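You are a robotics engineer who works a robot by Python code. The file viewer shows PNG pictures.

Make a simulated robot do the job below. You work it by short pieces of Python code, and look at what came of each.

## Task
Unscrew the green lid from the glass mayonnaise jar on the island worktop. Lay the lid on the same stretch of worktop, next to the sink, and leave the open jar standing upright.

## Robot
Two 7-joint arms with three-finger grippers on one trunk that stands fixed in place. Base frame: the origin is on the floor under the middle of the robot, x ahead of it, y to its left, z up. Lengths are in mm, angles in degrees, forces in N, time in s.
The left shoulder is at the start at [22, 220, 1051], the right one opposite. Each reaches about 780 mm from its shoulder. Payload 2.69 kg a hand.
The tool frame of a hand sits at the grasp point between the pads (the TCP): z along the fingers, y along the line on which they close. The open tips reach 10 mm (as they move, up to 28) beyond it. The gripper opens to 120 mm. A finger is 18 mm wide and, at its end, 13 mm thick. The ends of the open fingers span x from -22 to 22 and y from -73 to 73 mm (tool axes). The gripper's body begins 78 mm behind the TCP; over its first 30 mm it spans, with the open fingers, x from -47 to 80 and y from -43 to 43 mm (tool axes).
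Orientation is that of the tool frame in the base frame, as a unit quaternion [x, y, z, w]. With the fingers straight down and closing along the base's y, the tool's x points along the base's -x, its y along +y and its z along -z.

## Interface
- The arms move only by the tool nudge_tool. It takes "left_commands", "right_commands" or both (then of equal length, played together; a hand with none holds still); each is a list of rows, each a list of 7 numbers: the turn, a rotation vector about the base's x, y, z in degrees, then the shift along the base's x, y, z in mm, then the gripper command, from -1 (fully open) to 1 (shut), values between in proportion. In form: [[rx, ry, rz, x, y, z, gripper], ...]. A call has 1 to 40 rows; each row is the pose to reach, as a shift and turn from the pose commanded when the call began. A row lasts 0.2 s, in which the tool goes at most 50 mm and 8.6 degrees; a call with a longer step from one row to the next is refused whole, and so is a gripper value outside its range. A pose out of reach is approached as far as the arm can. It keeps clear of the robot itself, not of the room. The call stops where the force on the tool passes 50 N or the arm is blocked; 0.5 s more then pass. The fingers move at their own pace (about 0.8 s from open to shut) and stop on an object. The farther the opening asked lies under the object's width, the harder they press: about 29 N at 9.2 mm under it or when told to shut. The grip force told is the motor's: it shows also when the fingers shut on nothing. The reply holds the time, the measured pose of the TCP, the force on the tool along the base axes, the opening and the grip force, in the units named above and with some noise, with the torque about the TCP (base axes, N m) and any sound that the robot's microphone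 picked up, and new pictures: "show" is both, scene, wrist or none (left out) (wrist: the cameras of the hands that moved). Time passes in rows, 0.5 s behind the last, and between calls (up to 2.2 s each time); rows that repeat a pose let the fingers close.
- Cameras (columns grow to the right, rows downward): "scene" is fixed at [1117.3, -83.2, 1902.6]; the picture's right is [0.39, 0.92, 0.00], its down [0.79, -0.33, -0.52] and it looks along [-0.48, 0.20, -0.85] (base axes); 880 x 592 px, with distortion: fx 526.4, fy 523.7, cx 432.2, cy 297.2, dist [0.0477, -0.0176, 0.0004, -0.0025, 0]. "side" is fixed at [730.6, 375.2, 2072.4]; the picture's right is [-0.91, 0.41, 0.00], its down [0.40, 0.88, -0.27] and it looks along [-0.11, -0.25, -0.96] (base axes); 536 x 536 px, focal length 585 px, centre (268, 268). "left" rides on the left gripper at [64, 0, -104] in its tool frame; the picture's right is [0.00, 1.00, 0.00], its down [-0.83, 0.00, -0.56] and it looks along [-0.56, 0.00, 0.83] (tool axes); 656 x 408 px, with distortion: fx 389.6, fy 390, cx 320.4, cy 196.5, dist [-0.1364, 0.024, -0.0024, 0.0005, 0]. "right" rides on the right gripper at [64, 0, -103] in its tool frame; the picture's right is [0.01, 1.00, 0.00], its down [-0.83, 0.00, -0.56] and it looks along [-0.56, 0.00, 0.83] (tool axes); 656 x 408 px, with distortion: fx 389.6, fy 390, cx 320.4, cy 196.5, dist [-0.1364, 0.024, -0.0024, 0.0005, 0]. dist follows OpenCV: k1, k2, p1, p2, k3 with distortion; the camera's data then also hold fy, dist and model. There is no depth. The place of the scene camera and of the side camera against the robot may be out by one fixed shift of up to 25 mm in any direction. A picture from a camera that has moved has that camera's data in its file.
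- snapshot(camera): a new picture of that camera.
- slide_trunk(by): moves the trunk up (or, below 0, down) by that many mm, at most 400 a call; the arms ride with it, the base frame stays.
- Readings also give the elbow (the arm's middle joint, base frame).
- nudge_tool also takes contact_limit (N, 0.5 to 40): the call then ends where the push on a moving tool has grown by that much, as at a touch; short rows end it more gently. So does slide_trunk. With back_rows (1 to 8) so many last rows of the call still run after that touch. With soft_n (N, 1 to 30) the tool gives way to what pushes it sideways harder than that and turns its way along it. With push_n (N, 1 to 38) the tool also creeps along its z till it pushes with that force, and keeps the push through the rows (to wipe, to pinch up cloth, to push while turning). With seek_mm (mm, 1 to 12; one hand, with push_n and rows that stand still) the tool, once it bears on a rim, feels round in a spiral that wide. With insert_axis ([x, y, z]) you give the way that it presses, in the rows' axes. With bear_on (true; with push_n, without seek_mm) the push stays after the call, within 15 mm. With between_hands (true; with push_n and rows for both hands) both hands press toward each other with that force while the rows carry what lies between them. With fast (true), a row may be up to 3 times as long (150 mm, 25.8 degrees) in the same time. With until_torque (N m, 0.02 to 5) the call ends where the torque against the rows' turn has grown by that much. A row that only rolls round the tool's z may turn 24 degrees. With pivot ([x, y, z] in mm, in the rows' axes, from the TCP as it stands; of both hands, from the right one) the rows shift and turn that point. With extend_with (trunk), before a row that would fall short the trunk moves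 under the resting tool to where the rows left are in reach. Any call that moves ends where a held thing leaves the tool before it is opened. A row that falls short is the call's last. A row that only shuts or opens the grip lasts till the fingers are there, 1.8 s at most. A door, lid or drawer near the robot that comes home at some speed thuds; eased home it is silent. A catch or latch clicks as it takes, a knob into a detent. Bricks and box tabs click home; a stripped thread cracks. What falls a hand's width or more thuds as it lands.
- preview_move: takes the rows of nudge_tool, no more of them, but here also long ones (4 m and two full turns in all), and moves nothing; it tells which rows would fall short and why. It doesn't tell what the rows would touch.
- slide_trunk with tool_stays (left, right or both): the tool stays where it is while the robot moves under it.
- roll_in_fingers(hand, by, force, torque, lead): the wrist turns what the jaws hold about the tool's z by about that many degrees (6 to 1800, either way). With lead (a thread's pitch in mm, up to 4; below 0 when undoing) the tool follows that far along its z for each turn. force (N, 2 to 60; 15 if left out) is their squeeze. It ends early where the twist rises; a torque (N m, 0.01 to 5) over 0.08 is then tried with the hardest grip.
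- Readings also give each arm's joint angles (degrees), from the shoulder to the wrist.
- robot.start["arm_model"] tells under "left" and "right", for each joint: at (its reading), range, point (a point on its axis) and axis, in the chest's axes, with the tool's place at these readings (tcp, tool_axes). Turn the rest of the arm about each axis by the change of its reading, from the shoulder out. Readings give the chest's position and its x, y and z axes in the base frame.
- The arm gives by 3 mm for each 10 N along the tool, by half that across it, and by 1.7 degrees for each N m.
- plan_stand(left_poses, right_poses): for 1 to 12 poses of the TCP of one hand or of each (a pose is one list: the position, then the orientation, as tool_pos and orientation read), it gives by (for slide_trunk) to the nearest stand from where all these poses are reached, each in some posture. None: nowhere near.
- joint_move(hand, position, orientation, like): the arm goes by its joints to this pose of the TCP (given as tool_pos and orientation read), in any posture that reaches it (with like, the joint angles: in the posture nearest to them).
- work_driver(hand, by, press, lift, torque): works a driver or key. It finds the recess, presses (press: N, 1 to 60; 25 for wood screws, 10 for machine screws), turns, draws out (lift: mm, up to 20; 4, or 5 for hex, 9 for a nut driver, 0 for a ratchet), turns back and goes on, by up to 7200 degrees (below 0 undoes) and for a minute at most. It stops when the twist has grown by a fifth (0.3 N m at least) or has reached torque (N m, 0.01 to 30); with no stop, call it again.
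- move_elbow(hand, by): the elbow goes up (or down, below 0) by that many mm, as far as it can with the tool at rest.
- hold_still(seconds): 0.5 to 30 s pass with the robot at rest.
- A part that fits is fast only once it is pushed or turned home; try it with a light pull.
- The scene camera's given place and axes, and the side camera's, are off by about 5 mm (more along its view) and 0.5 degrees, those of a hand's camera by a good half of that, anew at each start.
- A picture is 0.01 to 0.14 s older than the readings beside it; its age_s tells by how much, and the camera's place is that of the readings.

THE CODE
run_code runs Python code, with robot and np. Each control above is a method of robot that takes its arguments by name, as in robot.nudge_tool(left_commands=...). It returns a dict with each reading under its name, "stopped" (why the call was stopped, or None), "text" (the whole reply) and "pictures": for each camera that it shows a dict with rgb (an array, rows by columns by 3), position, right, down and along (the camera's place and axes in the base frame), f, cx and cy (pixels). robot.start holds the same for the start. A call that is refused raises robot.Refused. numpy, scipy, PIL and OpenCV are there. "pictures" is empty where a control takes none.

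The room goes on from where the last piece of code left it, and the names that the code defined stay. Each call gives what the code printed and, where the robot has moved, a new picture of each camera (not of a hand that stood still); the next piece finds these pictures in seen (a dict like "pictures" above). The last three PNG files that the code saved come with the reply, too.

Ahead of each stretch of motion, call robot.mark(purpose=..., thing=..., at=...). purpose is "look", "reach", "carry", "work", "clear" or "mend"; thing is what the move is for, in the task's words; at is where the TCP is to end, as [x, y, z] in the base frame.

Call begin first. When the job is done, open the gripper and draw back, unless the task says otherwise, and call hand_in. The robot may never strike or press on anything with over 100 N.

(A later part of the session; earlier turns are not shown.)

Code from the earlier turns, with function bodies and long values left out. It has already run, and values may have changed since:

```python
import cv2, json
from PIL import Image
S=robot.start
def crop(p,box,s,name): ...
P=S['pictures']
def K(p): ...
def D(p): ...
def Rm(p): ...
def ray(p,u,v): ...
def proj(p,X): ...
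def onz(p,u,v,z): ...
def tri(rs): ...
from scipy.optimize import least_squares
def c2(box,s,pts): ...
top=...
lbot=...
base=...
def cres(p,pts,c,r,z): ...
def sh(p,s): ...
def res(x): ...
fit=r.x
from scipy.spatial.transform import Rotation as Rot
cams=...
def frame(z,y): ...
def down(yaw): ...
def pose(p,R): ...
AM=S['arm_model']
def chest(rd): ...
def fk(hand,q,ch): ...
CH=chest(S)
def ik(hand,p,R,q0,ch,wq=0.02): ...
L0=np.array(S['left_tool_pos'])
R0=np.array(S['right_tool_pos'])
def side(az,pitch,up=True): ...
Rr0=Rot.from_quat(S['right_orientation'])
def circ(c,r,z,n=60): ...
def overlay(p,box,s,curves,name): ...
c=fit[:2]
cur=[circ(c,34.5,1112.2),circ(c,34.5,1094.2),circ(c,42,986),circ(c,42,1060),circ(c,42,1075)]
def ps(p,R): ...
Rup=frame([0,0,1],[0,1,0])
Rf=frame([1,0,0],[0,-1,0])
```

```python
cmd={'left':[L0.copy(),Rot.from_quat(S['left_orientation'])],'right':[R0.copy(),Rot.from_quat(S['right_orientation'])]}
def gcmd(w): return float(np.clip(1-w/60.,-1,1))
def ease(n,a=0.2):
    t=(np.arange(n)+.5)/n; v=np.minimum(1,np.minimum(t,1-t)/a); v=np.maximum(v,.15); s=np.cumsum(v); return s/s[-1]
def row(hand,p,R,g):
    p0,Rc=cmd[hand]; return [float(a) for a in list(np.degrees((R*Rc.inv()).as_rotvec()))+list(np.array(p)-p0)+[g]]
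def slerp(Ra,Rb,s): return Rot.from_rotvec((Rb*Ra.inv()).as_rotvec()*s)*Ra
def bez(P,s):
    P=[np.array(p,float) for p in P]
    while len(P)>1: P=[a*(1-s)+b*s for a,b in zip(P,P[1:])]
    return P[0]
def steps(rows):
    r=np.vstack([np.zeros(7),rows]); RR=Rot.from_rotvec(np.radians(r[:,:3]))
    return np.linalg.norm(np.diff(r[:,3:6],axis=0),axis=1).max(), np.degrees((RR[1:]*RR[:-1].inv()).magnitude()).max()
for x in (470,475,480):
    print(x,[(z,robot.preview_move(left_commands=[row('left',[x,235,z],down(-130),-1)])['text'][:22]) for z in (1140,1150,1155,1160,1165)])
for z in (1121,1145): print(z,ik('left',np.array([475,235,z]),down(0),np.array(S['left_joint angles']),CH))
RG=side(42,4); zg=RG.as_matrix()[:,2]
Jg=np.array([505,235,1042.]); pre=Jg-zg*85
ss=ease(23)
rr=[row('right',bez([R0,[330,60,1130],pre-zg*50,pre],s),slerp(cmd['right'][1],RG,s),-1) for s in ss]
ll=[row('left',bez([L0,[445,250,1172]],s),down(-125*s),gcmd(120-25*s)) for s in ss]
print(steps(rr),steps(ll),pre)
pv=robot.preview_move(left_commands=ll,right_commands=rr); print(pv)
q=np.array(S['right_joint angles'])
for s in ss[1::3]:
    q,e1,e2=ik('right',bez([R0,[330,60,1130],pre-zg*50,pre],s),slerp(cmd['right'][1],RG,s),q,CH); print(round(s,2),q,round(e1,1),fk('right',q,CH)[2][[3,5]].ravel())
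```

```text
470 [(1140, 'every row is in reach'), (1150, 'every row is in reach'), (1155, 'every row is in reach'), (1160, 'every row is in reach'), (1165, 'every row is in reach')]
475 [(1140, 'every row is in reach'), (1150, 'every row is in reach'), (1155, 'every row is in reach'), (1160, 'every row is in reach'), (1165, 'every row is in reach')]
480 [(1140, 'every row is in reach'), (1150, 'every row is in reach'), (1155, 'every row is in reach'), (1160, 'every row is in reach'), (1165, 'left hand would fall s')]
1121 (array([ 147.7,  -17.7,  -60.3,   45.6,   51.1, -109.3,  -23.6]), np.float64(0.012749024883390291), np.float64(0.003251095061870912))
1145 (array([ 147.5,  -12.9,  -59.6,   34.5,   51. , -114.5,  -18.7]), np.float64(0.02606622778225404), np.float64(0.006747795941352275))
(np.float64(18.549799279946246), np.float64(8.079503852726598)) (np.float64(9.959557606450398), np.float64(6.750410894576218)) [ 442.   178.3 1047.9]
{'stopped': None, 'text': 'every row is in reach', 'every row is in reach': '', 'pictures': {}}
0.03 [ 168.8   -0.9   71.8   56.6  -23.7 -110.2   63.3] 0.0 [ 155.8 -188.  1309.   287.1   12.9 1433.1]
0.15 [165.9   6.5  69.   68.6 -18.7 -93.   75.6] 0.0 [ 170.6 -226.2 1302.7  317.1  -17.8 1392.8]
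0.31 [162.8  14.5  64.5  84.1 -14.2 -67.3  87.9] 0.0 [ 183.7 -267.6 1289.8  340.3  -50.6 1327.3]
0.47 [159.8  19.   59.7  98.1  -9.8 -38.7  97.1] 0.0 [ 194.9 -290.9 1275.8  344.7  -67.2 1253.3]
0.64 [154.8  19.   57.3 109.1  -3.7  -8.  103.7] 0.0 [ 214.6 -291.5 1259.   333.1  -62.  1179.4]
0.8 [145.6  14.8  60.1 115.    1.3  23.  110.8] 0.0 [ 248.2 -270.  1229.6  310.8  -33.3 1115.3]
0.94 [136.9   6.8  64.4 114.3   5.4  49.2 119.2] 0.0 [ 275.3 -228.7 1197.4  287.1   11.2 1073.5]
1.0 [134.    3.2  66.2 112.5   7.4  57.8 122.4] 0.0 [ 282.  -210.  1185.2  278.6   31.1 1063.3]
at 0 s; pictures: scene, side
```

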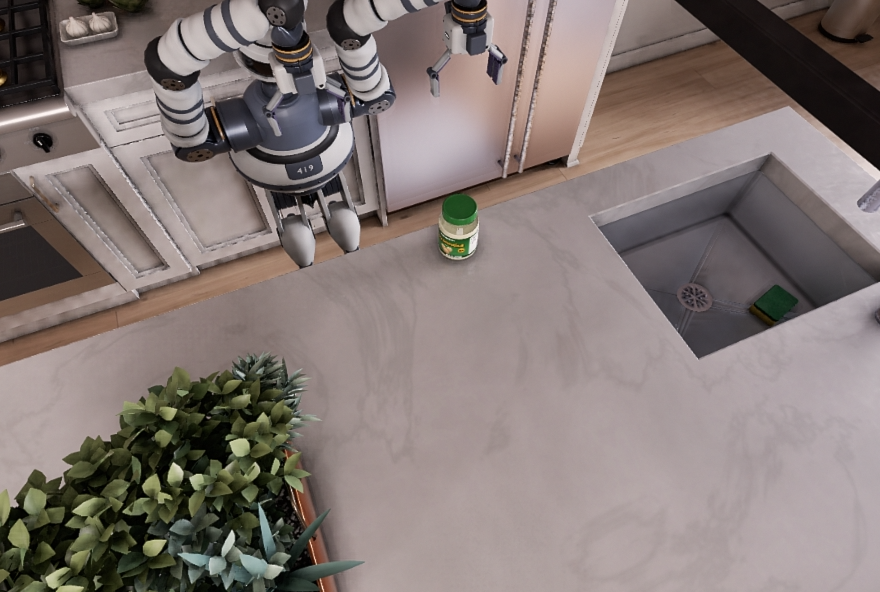

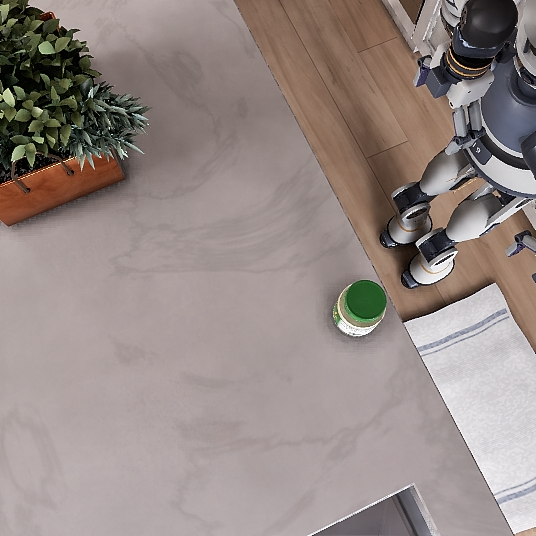

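```python
def go(left=None,right=None,**kw):
    # left/right: lists of (p,R,g)
    a={}
    if left: a['left_commands']=[row('left',*w) for w in left]
    if right: a['right_commands']=[row('right',*w) for w in right]
    r=robot.nudge_tool(**a,**kw)
    for h,w in (('left',left),('right',right)):
        if w:
            if r['stopped'] is None: cmd[h]=[np.array(w[-1][0],float),w[-1][1]]
            else: cmd[h]=[np.array(r[h+'_tool_pos']),Rot.from_quat(r[h+'_orientation'])]
    print(r['text']); return r
Rr0=cmd['right'][1]
rw=[(bez([R0,[330,60,1130],pre-zg*50,pre],s),slerp(Rr0,RG,s),-1) for s in ss]
lw=[(bez([L0,[450,245,1172]],s),down(-132*s),gcmd(120-22*s)) for s in ss]
print(robot.preview_move(left_commands=[row('left',*w) for w in lw],right_commands=[row('right',*w) for w in rw])['text'])
robot.mark(purpose='reach',thing='mayonnaise jar',at=[float(a) for a in pre])
r1=go(lw,rw)
```

```text
every row is in reach
time_s: 5.5
left_tool_pos: [449.2, 245.8, 1171.6]
left_orientation: [0.913, 0.407, -0.001, 0.0]
left_wrist_force: [0.4, 0.5, 0.8]
left_moment: [0.01, 0.02, 0.02]
left_grip_width: 98.4
left_gripper_force: 0.1
left_joint angles: [158.7, -7.5, -32.4, 38.6, 25.6, -110.9, -146.2]
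left_elbow: [211.1, 196.6, 1272.5]
right_tool_pos: [442.4, 179.2, 1049.9]
right_orientation: [0.682, 0.261, 0.638, -0.244]
right_wrist_force: [0.5, -0.3, -0.1]
right_moment: [0.0, -0.01, -0.03]
right_grip_width: 119.9
right_gripper_force: 0.1
right_joint angles: [144.9, -2.7, 57.3, 112.3, 7.1, 56.2, 137.5]
right_elbow: [254.4, -182.3, 1225.5]
left joints allow a turn about the tool's z of: [30.0, -320.0]
right joints allow a turn about the tool's z of: [150.0, -350.0]
trunk travel left (down, up): [-413.0, 25.0]
chest position: [4.2, -0.4, 1055.6]
chest axes: [[0.9681, 0.0, -0.2508], [0.0, 1.0, 0.0], [0.2508, 0.0, 0.9681]]
at 6 s; pictures: scene, right, left, side
```

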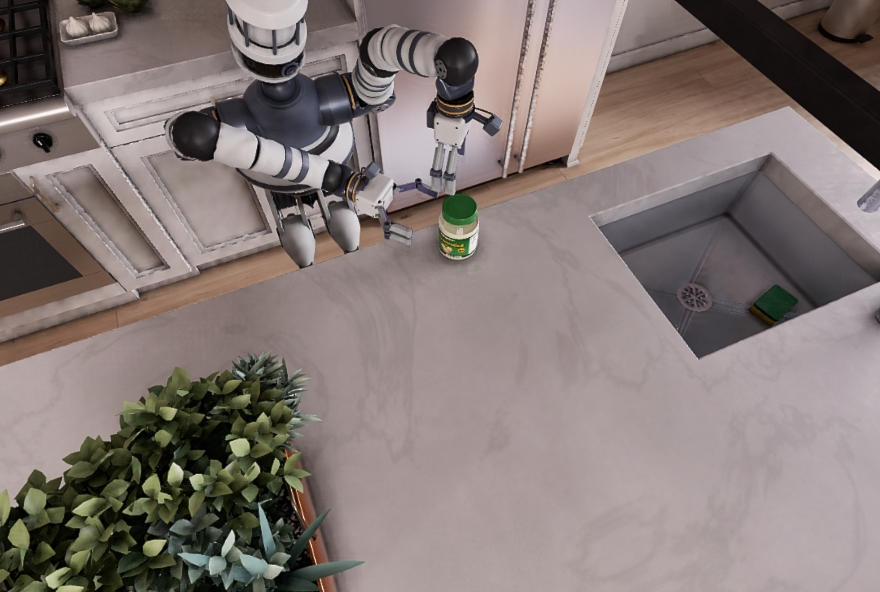

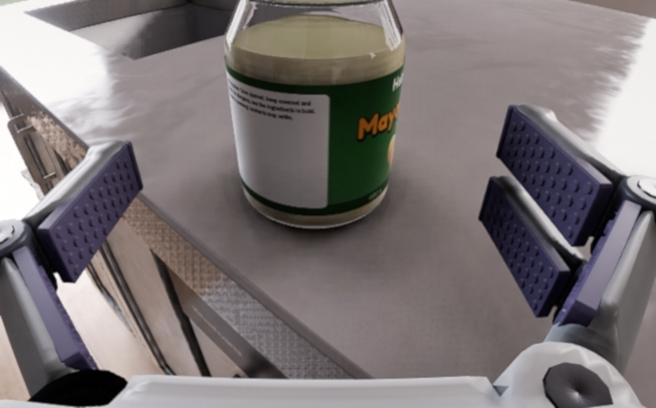

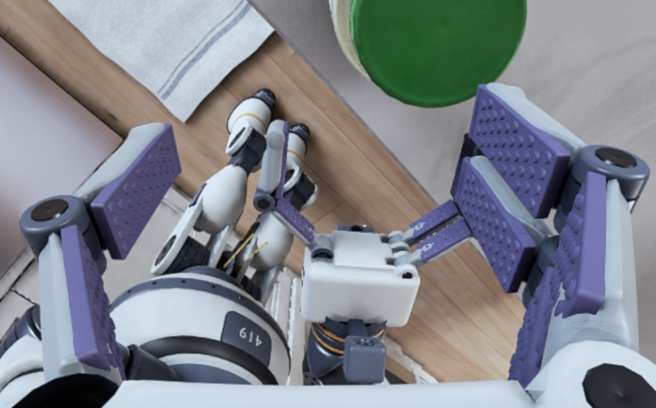

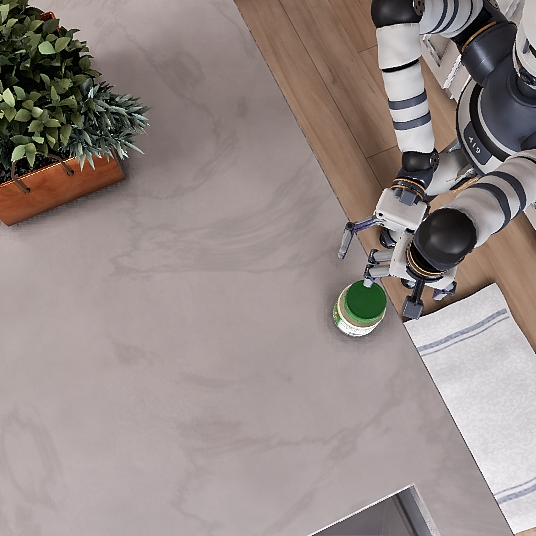

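```python
P1=dict(seen)
for k in ('left','right'): print({a:b for a,b in P1[k].items() if a in('position','along','right')})
overlay(P1['right'],(200,0,430,240),4,cur,'a.png'); overlay(P1['left'],(310,0,550,130),5,cur,'b.png')
```

```text
{'position': array([ 493.6,  293.5, 1272.6]), 'right': array([ 0.7, -0.7,  0. ]), 'along': array([-0.4, -0.4, -0.8])}
{'position': array([ 368.5,  113.1, 1118.5]), 'right': array([ 0.7, -0.7,  0. ]), 'along': array([ 0.6,  0.5, -0.6])}
at 6 s; pictures: a.png, b.png
```

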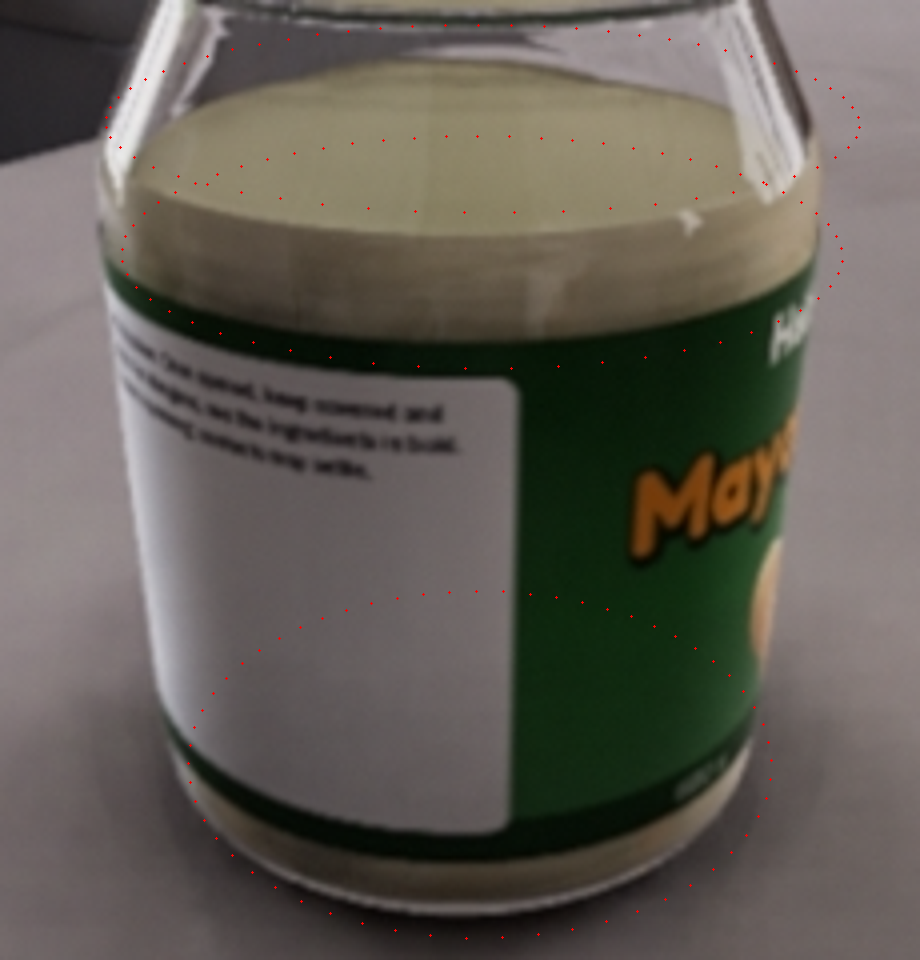

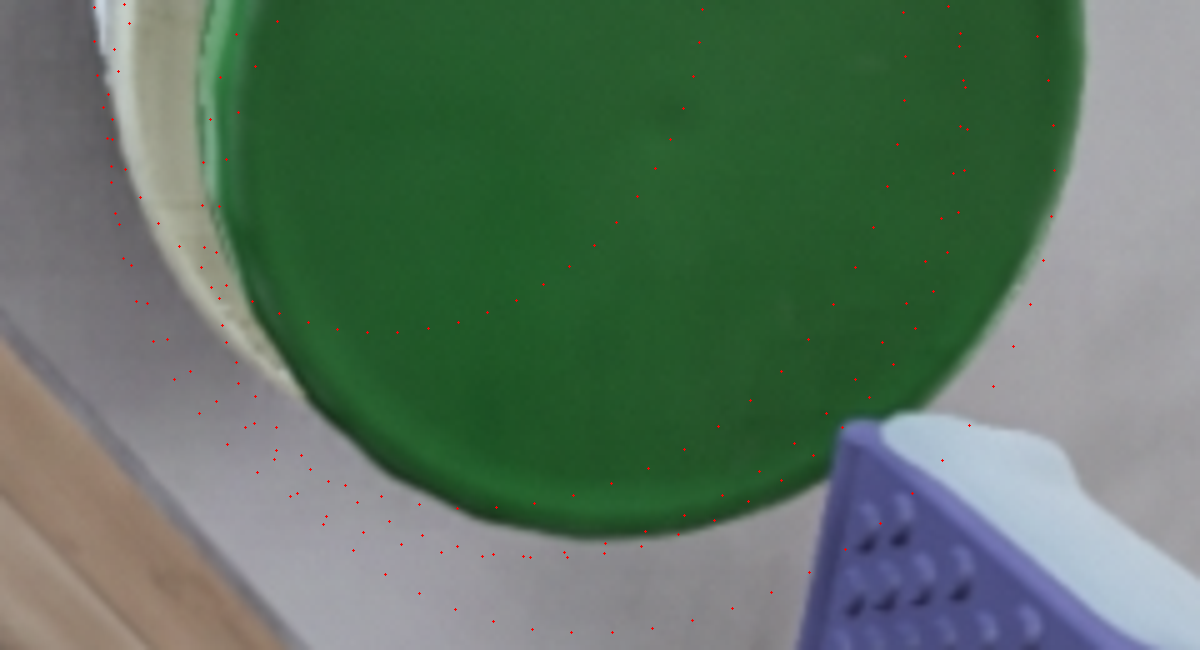

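```python
def adj(p,t,w):
    # shift t and turn w (deg), both in the camera's own axes
    R=Rm(p); q=dict(p); q['position']=np.array(p['position'])+R.T@t
    R2=Rot.from_rotvec(np.radians(w)).as_matrix()@R; q['right'],q['down'],q['along']=R2; return q
def sil(p,pts,c,r):
    out=[]
    for u,v in pts:
        o,d=ray(p,u,v); n=np.array([-d[1],d[0]])/np.hypot(d[0],d[1]); out.append(abs(n@(c-o[:2]))-r)
    return np.array(out)
def cpx(p,pts,c,r,z):
    U=proj(p,circ(c,r,z,721)); out=[]
    for a in pts:
        i=np.argmin(((U[:-1]-a)**2).sum(1)); t=U[i+1]-U[i]; t/=np.linalg.norm(t); e=a-U[i]; out.append(e[0]*t[1]-e[1]*t[0])
    return np.array(out)
b1=(200,0); b2=(310,0)
obs=[ # view, camera, kind, pts
 (P['left'],'left','top',top['left']),(P['left'],'left','lbot',lbot['left']),(P['right'],'right','top',top['right']),(P['right'],'right','lbot',lbot['right']),
 (P['scene'],'scene','top',top['scene']),(P['scene'],'scene','lbot',lbot['scene']),(P['side'],'side','top',top['side']),(P['side'],'side','lbot',lbot['side']),
 (P['left'],'left','base',base['left']),(P['right'],'right','base',base['right']),(P['scene'],'scene','base',base['scene']),(P['side'],'side','base',base['side']),
 (P1['right'],'right','base',c2(b1,4,[(200,815),(280,877),(370,907),(460,915),(560,903),(650,868),(725,805)])),
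 (P1['right'],'right','labt',c2(b1,4,[(150,292),(250,323),(350,338),(460,342),(570,337),(680,318),(770,288)])),
 (P1['right'],'right','labb',c2(b1,4,[(210,785),(290,833),(380,857),(460,861),(560,849),(650,815),(720,765)])),
 (P['left'],'left','labt',c2((140,185),5,[(200,362),(260,332),(330,322),(410,335),(490,372),(550,425)])),
 (P['left'],'left','labb',c2((140,185),5,[(290,157),(340,129),(400,120),(480,134),(550,172),(600,225)])),
 (P['scene'],'scene','labt',c2((410,175),9,[(290,515),(360,562),(450,580),(540,560),(595,515)])),
 (P1['right'],'right','sil',c2(b1,4,[(103,280),(124,450),(145,620),(814,270),(795,430),(770,620)])),
 (P1['left'],'left','top',c2(b2,5,[(1084,30),(1075,130),(1035,250),(950,375),(800,492),(700,528),(600,540),(480,520),(380,470),(300,385),(250,290),(232,180),(238,60)])),
]
pts_obs=[(P['left'],'left',c2((140,185),5,[(302,712)])[0]),(P1['left'],'left',c2(b2,5,[(676,108)])[0])]
def unpack(x):
    E={'left':(x[10:13],x[13:16]),'right':(x[16:19],x[19:22]),'scene':(x[22:25],x[25:28]),'side':(x[28:31],x[31:34])}
    return E,x[34:37]
def camfix(p,k,x):
    E,s=unpack(x); q=adj(p,*E[k])
    return sh(q,s) if k in('scene','side') else q
def res2(x):
    c=x[:2]; rl,zt,zb,rb,z0,R,zlt,zlb=x[2:10]; out=[]
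    for p,k,kind,pts in obs:
        q=camfix(p,k,x)
        if kind=='sil': out.append(sil(q,pts,c,R)*2); continue
        r,z={'top':(rl,zt),'lbot':(rl,zb),'base':(rb,z0),'labt':(R,zlt),'labb':(R,zlb)}[kind]
        out.append(cpx(q,pts,c,r,z)/(1.5 if p is P1['left'] else .8))
    for p,k,uv in pts_obs: out.append((proj(camfix(p,k,x),[c[0],c[1],zt])[0]-uv)/1.)
    E,s=unpack(x)
    for k in E:
        f=1 if k in('left','right') else 2.5
        out+=[E[k][0]/(2*f),E[k][1]/(.25*f)]
    out.append(s/15)
    return np.concatenate(out)
x0=np.r_[505,237,34.5,1112,1094,41,986,41.5,1062,995,np.zeros(27)]
r=least_squares(res2,x0,diff_step=None,x_scale=1.0); F=r.x
np.set_printoptions(precision=2,suppress=True)
print(F[:10],'\n',F[10:],np.sqrt(np.mean(r.fun**2)))
print(np.sqrt(np.diag(np.linalg.inv(r.jac.T@r.jac)))[:10])
c=F[:2]; cur=[circ(c,F[2],F[3]),circ(c,F[2],F[4]),circ(c,F[5],F[6]),circ(c,F[7],F[8]),circ(c,F[7],F[9])]
overlay(camfix(P1['right'],'right',F),(200,0,430,240),4,cur,'a.png'); overlay(camfix(P1['left'],'left',F),(310,0,550,130),5,cur,'b.png')
```

```text
[ 509.17  237.81   34.53 1110.96 1092.72   41.39  982.88   42.77 1058.56
  993.19] 
 [ 0.55  2.8   4.6  -0.   -0.12 -0.1   3.22  1.28  1.96  0.16 -0.18 -0.
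  0.44 -1.62 -2.15 -0.02  0.15 -0.19 -2.42  0.99  1.95 -0.35 -0.08  0.15
 20.83 -0.99  4.76] 0.7614237368133977
[0.77 0.55 0.21 0.82 0.89 0.45 1.2  0.33 1.08 1.13]
at 6 s; pictures: a.png, b.png
```

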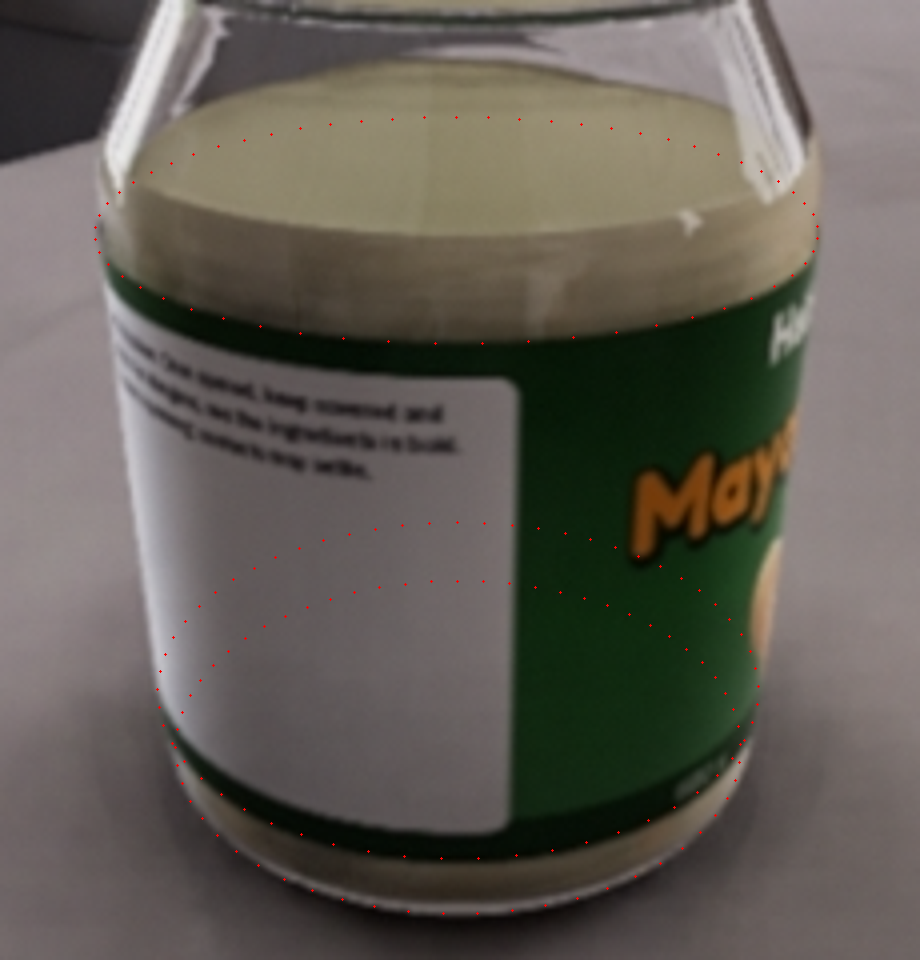

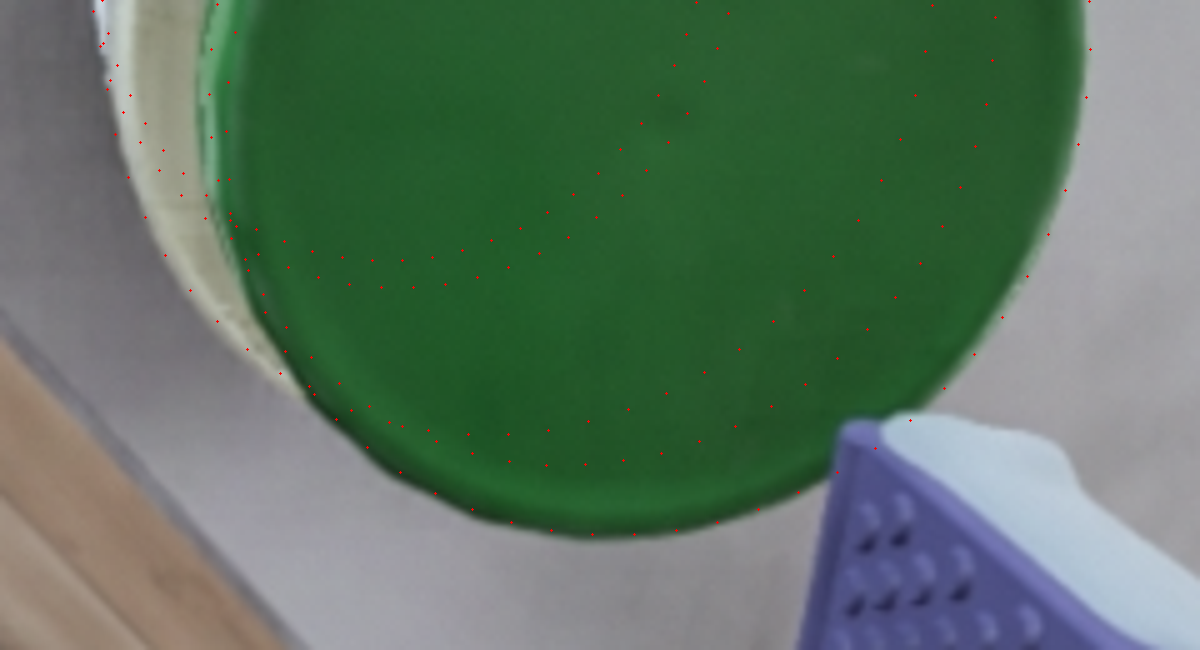

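```python
off={'right':np.array([0.4,0.9,1.6]),'left':np.array([-0.6,0.7,-0.5])}
Jc=F[:2].copy()
G=np.r_[Jc,1040.]-zg*1.5-off['right']
p0=cmd['right'][0].copy()
rw=[(p0+(G-p0)*s,RG,-1) for s in ease(7,.35)]
rw+=[(G,RG,gcmd(100)),(G,RG,1),(G,RG,1)]
robot.mark(purpose='reach',thing='mayonnaise jar',at=[float(a) for a in G])
r2=go(right=rw)
```

```text
time_s: 8.8
left_tool_pos: [449.0, 245.9, 1171.6]
left_orientation: [0.913, 0.407, -0.002, 0.001]
left_wrist_force: [0.6, 0.0, -0.4]
left_mean force: [-0.22, 0.04, -0.12]
left_moment: [0.0, -0.04, -0.01]
left_grip_width: 99.0
left_gripper_force: 0.1
left_joint angles: [157.9, -8.2, -35.0, 38.7, 27.8, -111.2, -147.1]
left_elbow: [209.2, 196.9, 1270.1]
right_tool_pos: [508.0, 237.8, 1038.4]
right_orientation: [0.683, 0.263, 0.636, -0.244]
right_wrist_force: [-2.2, 2.0, 0.3]
right_mean force: [-0.97, 1.31, 0.31]
right_moment: [0.02, -0.03, -0.03]
right_grip_width: 80.4
right_gripper_force: 28.6
right_joint angles: [136.3, -12.8, 55.0, 86.3, 6.2, 43.2, 136.8]
right_elbow: [269.8, -131.3, 1186.0]
right joints allow a turn about the tool's z of: [150.0, -30.0]
trunk travel left (down, up): [-413.0, 25.0]
chest position: [2.8, 0.0, 1055.1]
chest axes: [[0.9691, 0.0, -0.2465], [0.0, 1.0, -0.0001], [0.2465, 0.0001, 0.9691]]
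at 9 s; pictures: scene, right, side
```

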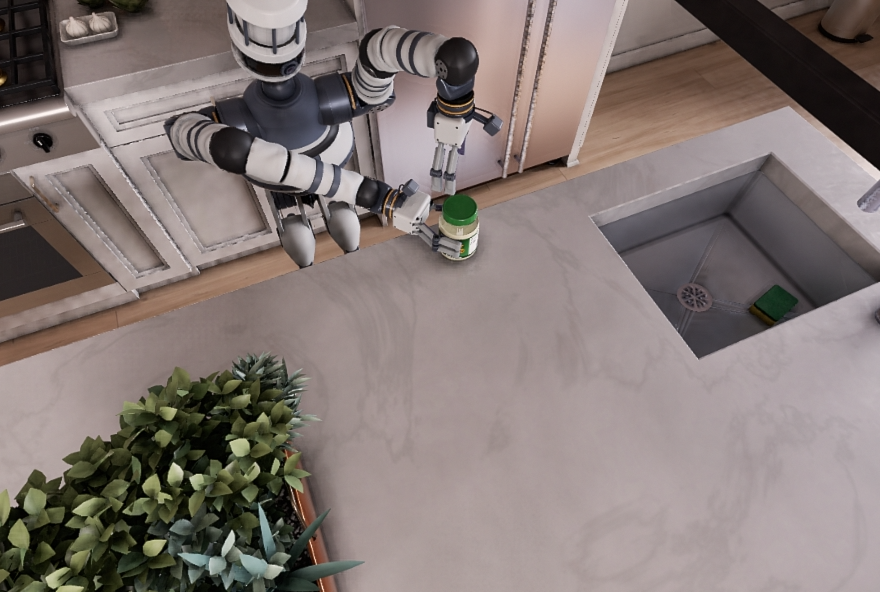

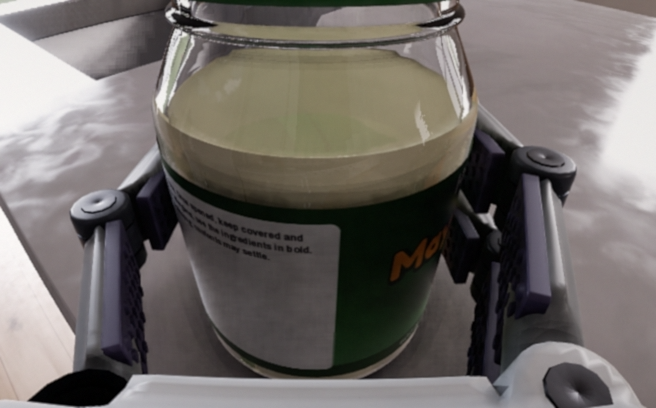

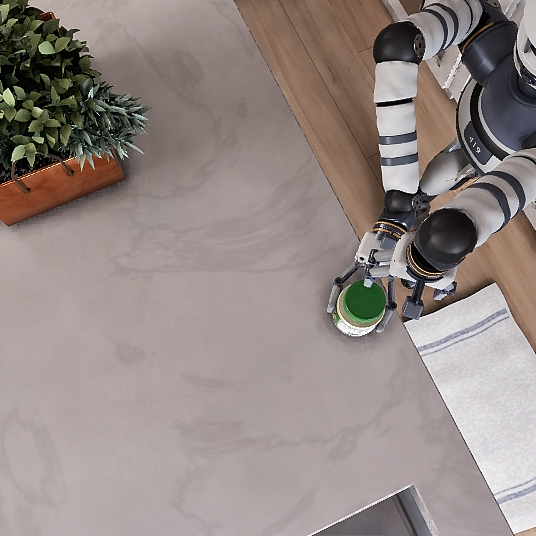

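```python
P2=dict(seen); sn=robot.snapshot(camera='left'); P2['left']=sn['pictures']['left']
crop(P['left'],(0,100,220,320),4,'a.png'); crop(P2['left'],(0,100,220,320),4,'b.png')
overlay(camfix(P2['right'],'right',F),(120,0,520,408),2,cur,'c.png')
```

```text
at 9 s; pictures: a.png, b.png, c.png
```

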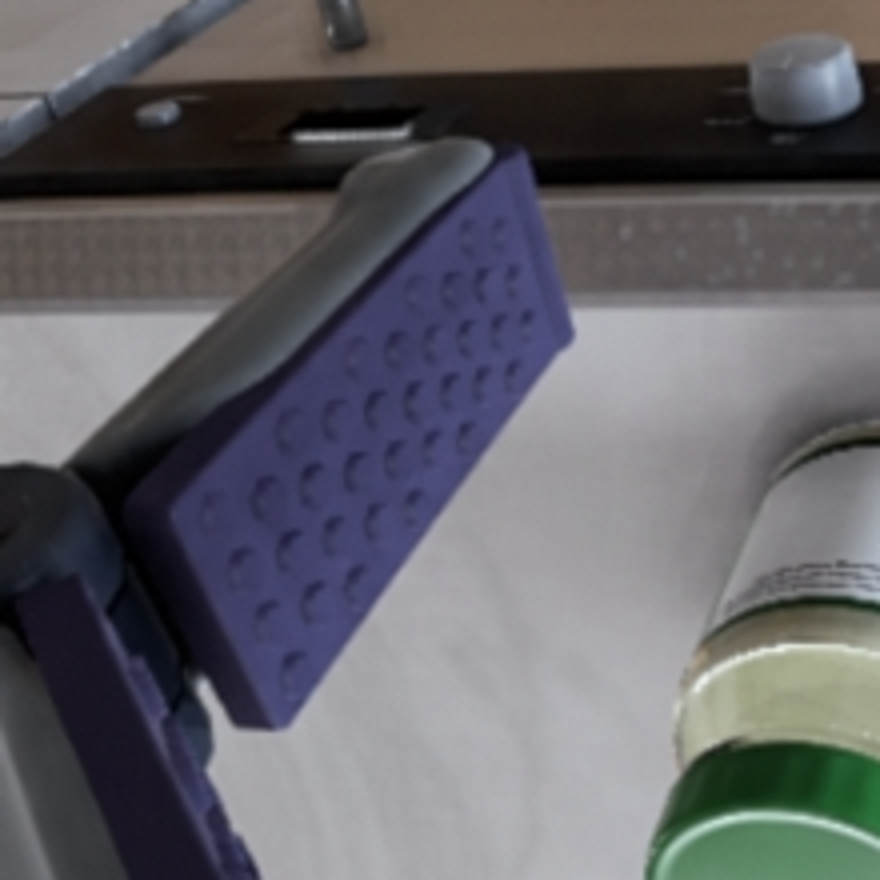

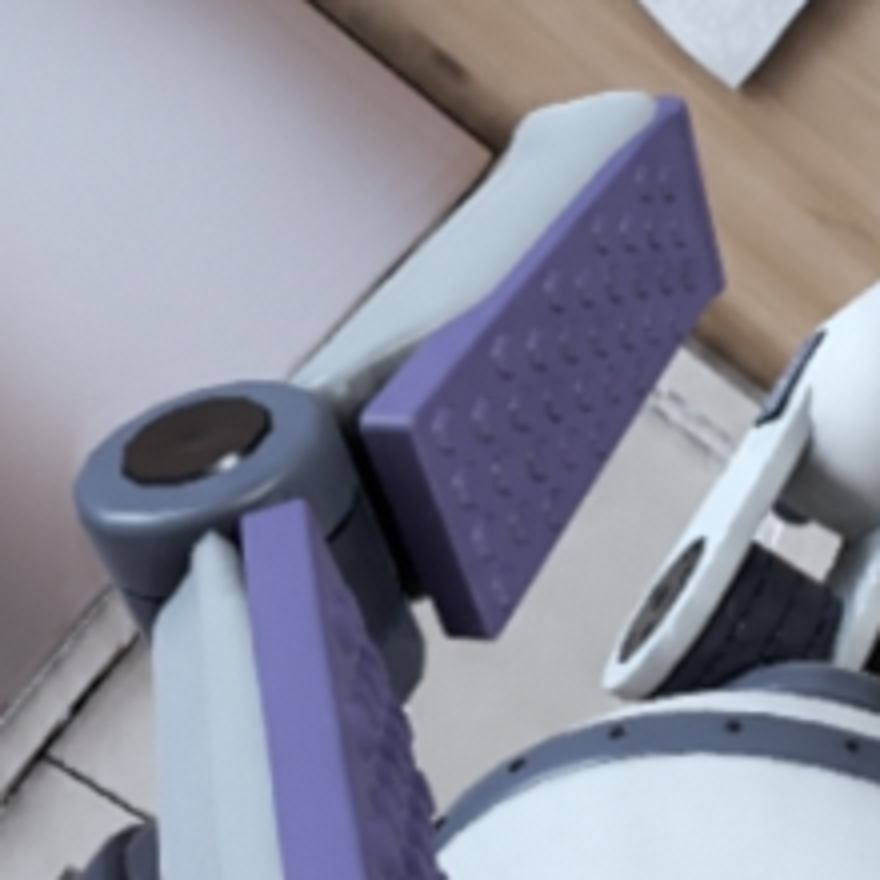

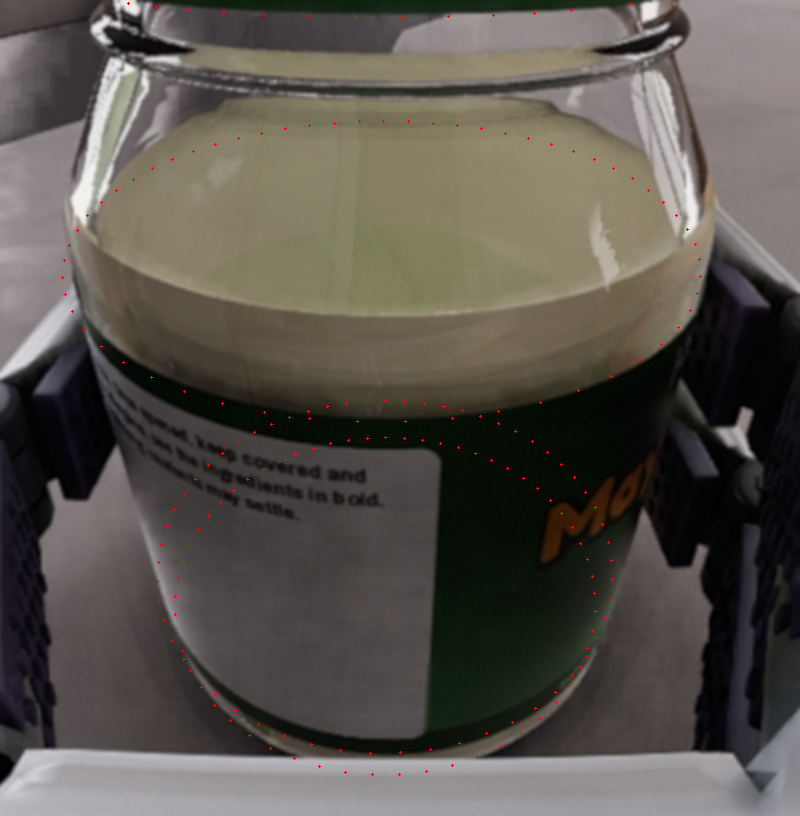

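```python
def totool(p,rd,h):
    T=np.array(rd[h+'_tool_pos']); R=Rot.from_quat(rd[h+'_orientation']).as_matrix()
    q=dict(p); q['position']=R.T@(np.array(p['position'])-T)
    for k in('right','down','along'): q[k]=R.T@np.array(p[k])
    return q
def ony(p,u,v,y):
    o,d=ray(p,u,v); return o+d*(y-o[1])/d[1]
for fix in (False,True):
  for p,rd,w,pts in ((P['left'],S,120,[(526,150),(576,340),(172,514),(288,727)]),(P2['left'],r2,98.7,[(685,99),(725,288),(410,424),(494,638)])):
    q=totool(camfix(p,'left',F) if fix else p,rd,'left')
    print(fix,w,q['position'],[ony(q,u,v,-w/2).round(1) for u,v in c2((0,100),4,pts)])
crop(P['left'],(470,80,656,330),4,'a.png'); crop(P2['left'],(430,70,616,320),4,'b.png')
```

```text
False 120 [  64.5    0.4 -102.2] [array([ 14. , -60. ,   7.5]), array([ -3.4, -60. ,   6.9]), array([ 15.6, -60. , -41.1]), array([ -1.2, -60. , -40.6])]
False 98.7 [  64.85    1.02 -101.19] [array([ 14.4, -49.4,  18.4]), array([ -3.7, -49.3,  18.1]), array([ 15.8, -49.4, -31.2]), array([ -0.8, -49.3, -31.1])]
True 120 [ 59.61   0.93 -99.93] [array([  8.5, -60. ,  11.4]), array([ -9.2, -60. ,  10.8]), array([ 10.1, -60. , -38. ]), array([ -6.8, -60. , -37.5])]
True 98.7 [ 59.97   1.55 -98.92] [array([  8.7, -49.4,  22.8]), array([ -9.7, -49.4,  22.5]), array([ 10.3, -49.4, -27.8]), array([ -6.6, -49.4, -27.7])]
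at 9 s; pictures: a.png, b.png
```

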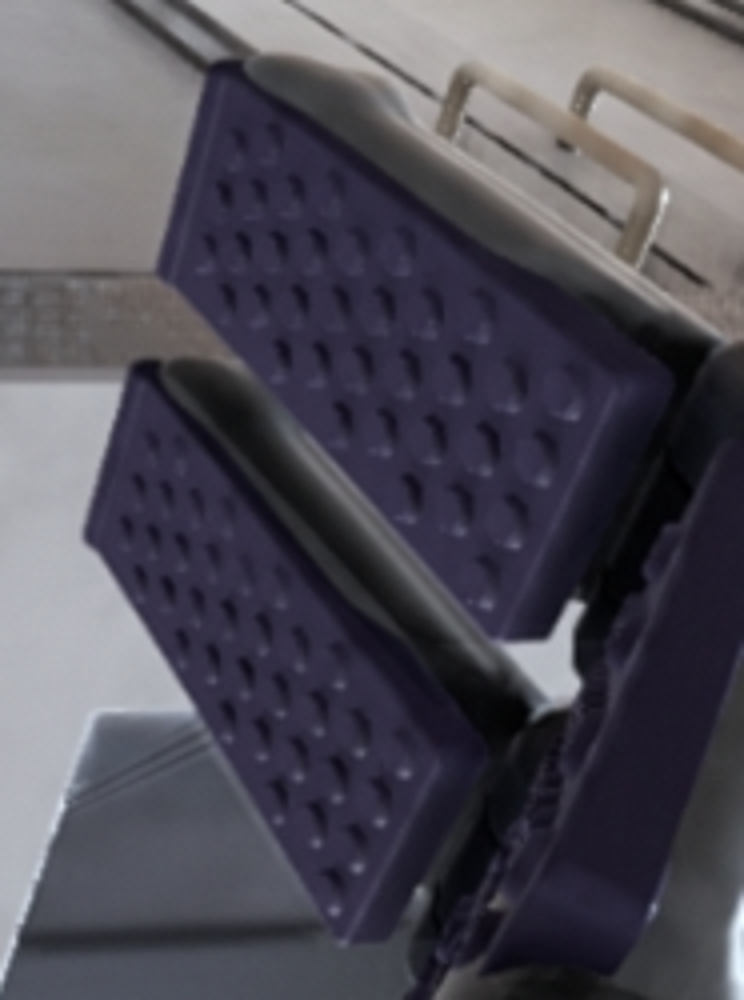

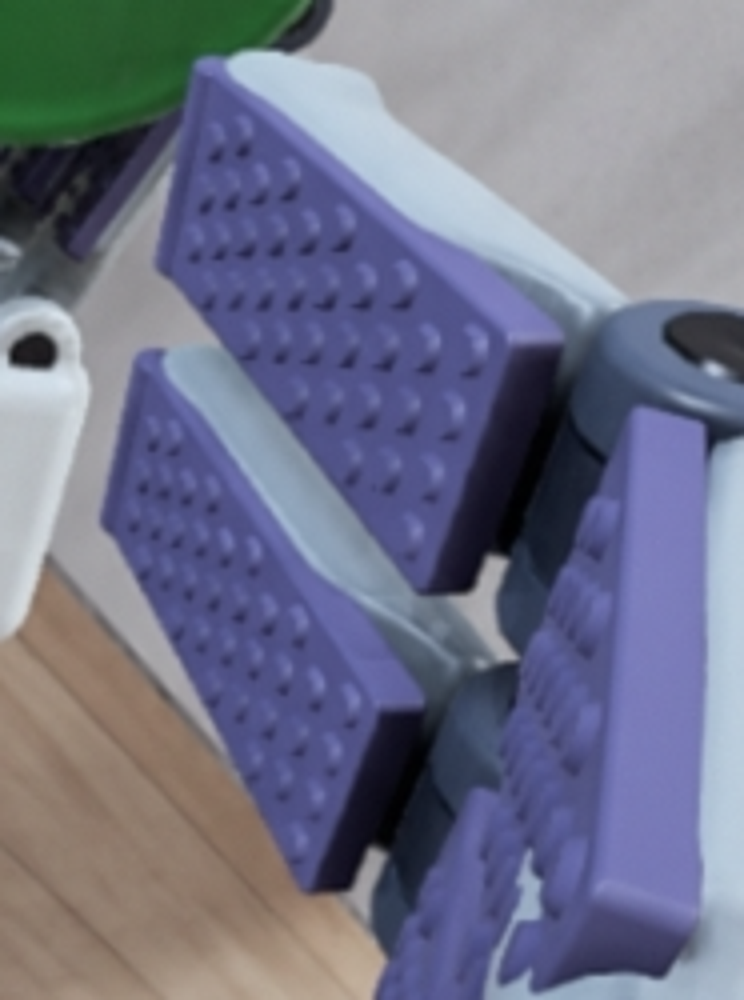

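```python
G2=G+np.array([-28,0,0.])
ss=ease(7,.35)
rw=[(G+(G2-G)*s+np.array([0,0,4*np.sin(np.pi*s)]),RG,1) for s in ss]
Lh=np.array([Jc[0]-28+.4,Jc[1]-.4,1150])-off['left']
p0=cmd['left'][0].copy()
lw=[(p0+(Lh-p0)*s,down(-132-14*s),gcmd(98-6*s)) for s in ss]
t=robot.preview_move(left_commands=[row('left',*w) for w in lw],right_commands=[row('right',*w) for w in rw])['text']; print(t)
if t.startswith('every'):
    robot.mark(purpose='carry',thing='mayonnaise jar',at=[float(a) for a in G2])
    r3=go(lw,rw)
```

```text
every row is in reach
time_s: 10.9
left_tool_pos: [482.0, 238.7, 1151.0]
left_orientation: [0.957, 0.291, -0.001, -0.001]
left_wrist_force: [1.1, -0.7, 0.4]
left_moment: [0.03, -0.03, 0.03]
left_grip_width: 92.2
left_gripper_force: 0.4
left_joint angles: [148.6, -4.1, -31.2, 23.3, 26.9, -114.2, -155.0]
left_elbow: [247.3, 214.5, 1237.8]
right_tool_pos: [481.9, 237.2, 1039.5]
right_orientation: [0.683, 0.263, 0.637, -0.244]
right_wrist_force: [-0.5, -0.8, -7.7]
right_moment: [0.01, 0.02, 0.01]
right_grip_width: 80.4
right_gripper_force: 28.9
right_joint angles: [138.6, -12.7, 56.7, 92.6, 8.4, 48.2, 136.0]
right_elbow: [258.5, -133.7, 1194.4]
left joints allow a turn about the tool's z of: [20.0, -330.0]
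right joints allow a turn about the tool's z of: [140.0, -30.0]
trunk travel left (down, up): [-413.0, 25.0]
chest position: [4.3, -0.4, 1056.9]
chest axes: [[0.969, -0.0001, -0.2471], [0.0, 1.0, -0.0002], [0.2471, 0.0002, 0.969]]
at 11 s; pictures: scene, right, left, side
```

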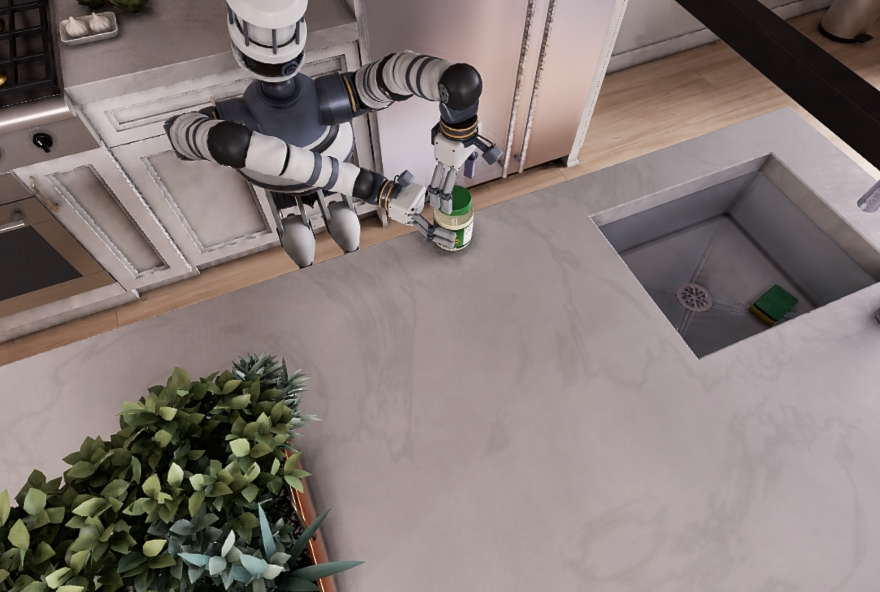

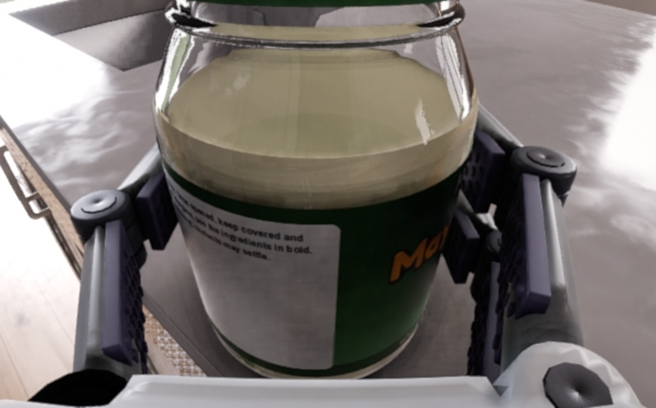

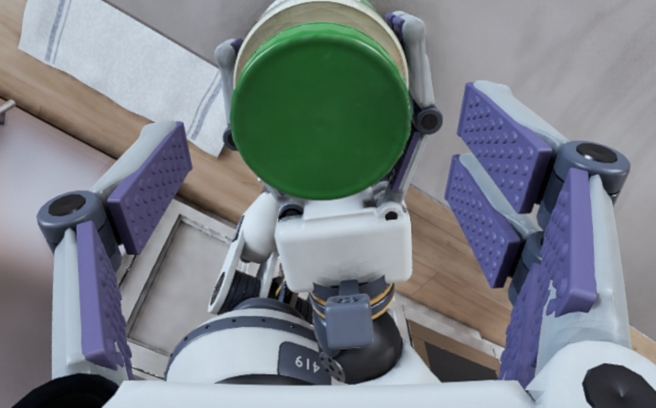

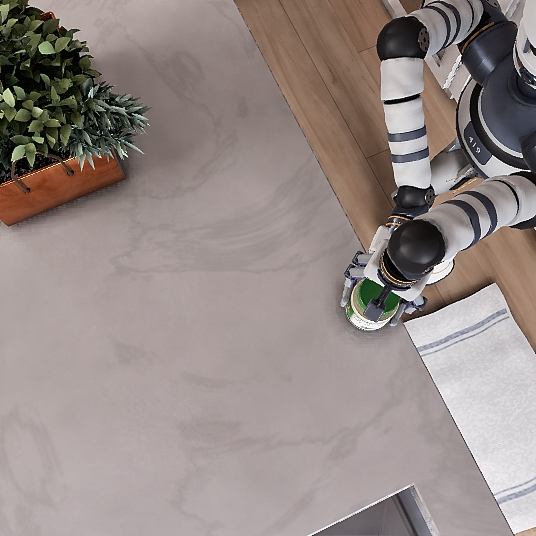

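```python
P3=dict(seen)
im=P3['left']['rgb'].astype(float); g=im[...,1]-(im[...,0]+im[...,2])/2
from scipy.ndimage import map_coordinates
pts=[]
for a in np.radians(np.arange(-5,186,8)):
    rr_=np.arange(60,105,.1); u=322+rr_*np.cos(a); v=110+rr_*np.sin(a)
    val=map_coordinates(g,[v,u],order=1); i=np.argmax(val<np.median(val[:100])*.45); pts.append((u[i],v[i]))
pts=np.array(pts)
ql=camfix(P3['left'],'left',F)
for rfix in (34.5,34.0,33.5):
    rr_=least_squares(lambda x:cpx(ql,pts,x[:2],rfix,x[2]),[482,238,1111]); print(rfix,rr_.x,np.sqrt(np.mean(rr_.fun**2)))
xx=least_squares(lambda x:cpx(ql,pts,x[:2],34.3,x[2]),[482,238,1111]).x
overlay(ql,(200,0,450,220),4,[circ(xx[:2],34.3,xx[2]),circ(xx[:2],34.3,xx[2]-18),circ(xx[:2],.5,xx[2])],'a.png')
# pads on the two-finger side, in the tool frame
for p,rd,w,box,pp in ((P['left'],S,120,(470,80),[(210,64),(158,275),(133,364),(85,540),(620,385),(497,637),(442,758),(340,938)]),(P2['left'],r2,98.7,(430,70),[(195,60),(158,268),(137,353),(100,524),(510,340),(422,592),(378,708),(303,888)])):
    q=totool(camfix(p,'left',F),rd,'left'); print([ony(q,u,v,w/2).round(1) for u,v in c2(box,4,pp)])
print(totool(P3['left'],r3,'left')['position'])
```

```text
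34.5 [ 483.    237.15 1114.19] 0.295337760847993
34.0 [ 483.72  237.63 1116.18] 0.2953377608479803
33.5 [ 484.43  238.1  1118.17] 0.29533776084796903
[array([23.4, 60. ,  6.7]), array([ 6.4, 60. ,  6.2]), array([-1.7, 60. ,  6.2]), array([-19. ,  60. ,   5.8]), array([ 24.2,  60. , -40.4]), array([  8.2,  60. , -40.1]), array([ -0.4,  60. , -40.5]), array([-16.6,  60. , -40. ])]
[array([24.6, 49.4, 14. ]), array([ 7.8, 49.4, 13.1]), array([-0.2, 49.3, 13.7]), array([-17.3,  49.4,  13.7]), array([ 25.3,  49.4, -32.5]), array([  9.6,  49.4, -32.6]), array([  1.1,  49.4, -32.6]), array([-14.6,  49.4, -32.2])]
[  63.84    1.09 -102.79]
at 11 s; pictures: a.png
```

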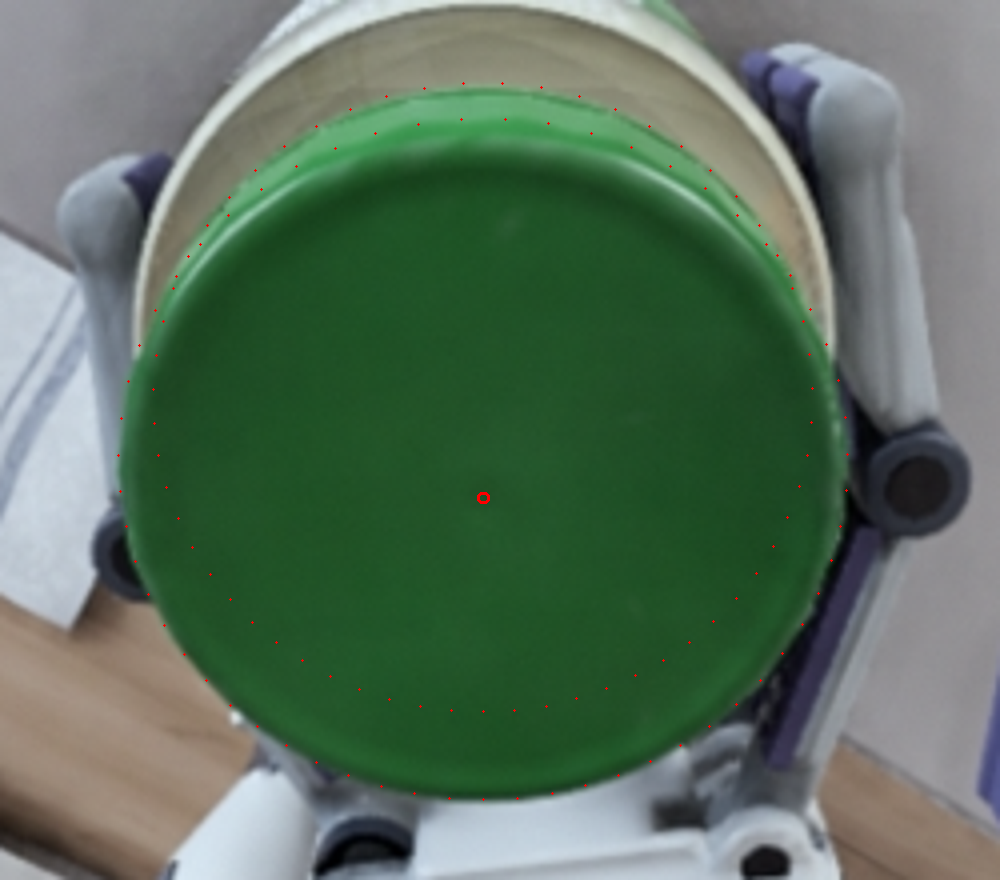

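```python
nom=dict(P['left']); nom['position']=np.array([64,0,-104.]); 
q=totool(P['left'],S,'left')
for k in('right','down','along'): nom[k]=q[k]
padobs=[(120,c2((0,100),4,[(526,150),(576,340),(172,514),(288,727)]),c2((470,80),4,[(210,64),(158,275),(133,364),(85,540),(620,385),(497,637),(442,758),(340,938)])),
        (98.7,c2((0,100),4,[(685,99),(725,288),(410,424),(494,638)]),c2((430,70),4,[(195,60),(158,268),(137,353),(100,524),(510,340),(422,592),(378,708),(303,888)]))]
def res3(x):
    cam=adj(nom,x[:3],x[3:6]); hw,hb,cx_,Lp,zt2,dw=x[6:12]; out=[]
    for (w,a,b),zt in zip(padobs,(10,zt2)):
        h=w/2+dw
        A=[(hw,-h,zt),(-hw,-h,zt),(hb,-h,zt-Lp),(-hb,-h,zt-Lp)]
        B=[(cx_+hw,h,zt),(cx_-hw,h,zt),(-cx_+hw,h,zt),(-cx_-hw,h,zt),(cx_+hb,h,zt-Lp),(cx_-hb,h,zt-Lp),(-cx_+hb,h,zt-Lp),(-cx_-hb,h,zt-Lp)]
        out+=[(proj(cam,A)-a).ravel(),(proj(cam,B)-b).ravel()]
    out+=[x[:3]/3,x[3:6]/.3,[dw/.5,(cx_+hw-21.7)/.4]]
    return np.concatenate(out)
rc=least_squares(res3,np.r_[np.zeros(6),8.7,8.5,13,48,20,0]); print(rc.x,np.sqrt(np.mean(rc.fun**2)))
camL=adj(nom,rc.x[:3],rc.x[3:6]); print(camL['position'],camL['along'])
for rfix in (34.5,34.0,33.5):
    rr_=least_squares(lambda x:cpx(camL,pts,x[:2],rfix,x[2]),[0,0,38]); print(rfix,rr_.x,np.sqrt(np.mean(rr_.fun**2)))
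```

```text
[-0.49  4.52  6.68 -1.17 -0.23 -0.03  8.86  8.25 12.82 47.97 18.67  0.93] 1.2406518576917367
[  56.54   -0.52 -100.95] [-0.54  0.    0.84]
34.5 [ 1.02 -0.17 37.6 ] 0.3388534761642597
34.0 [ 1.82 -0.17 35.59] 0.33885347616416917
33.5 [ 2.63 -0.18 33.59] 0.338853476164181
at 11 s; pictures: none, as the robot has not moved
```

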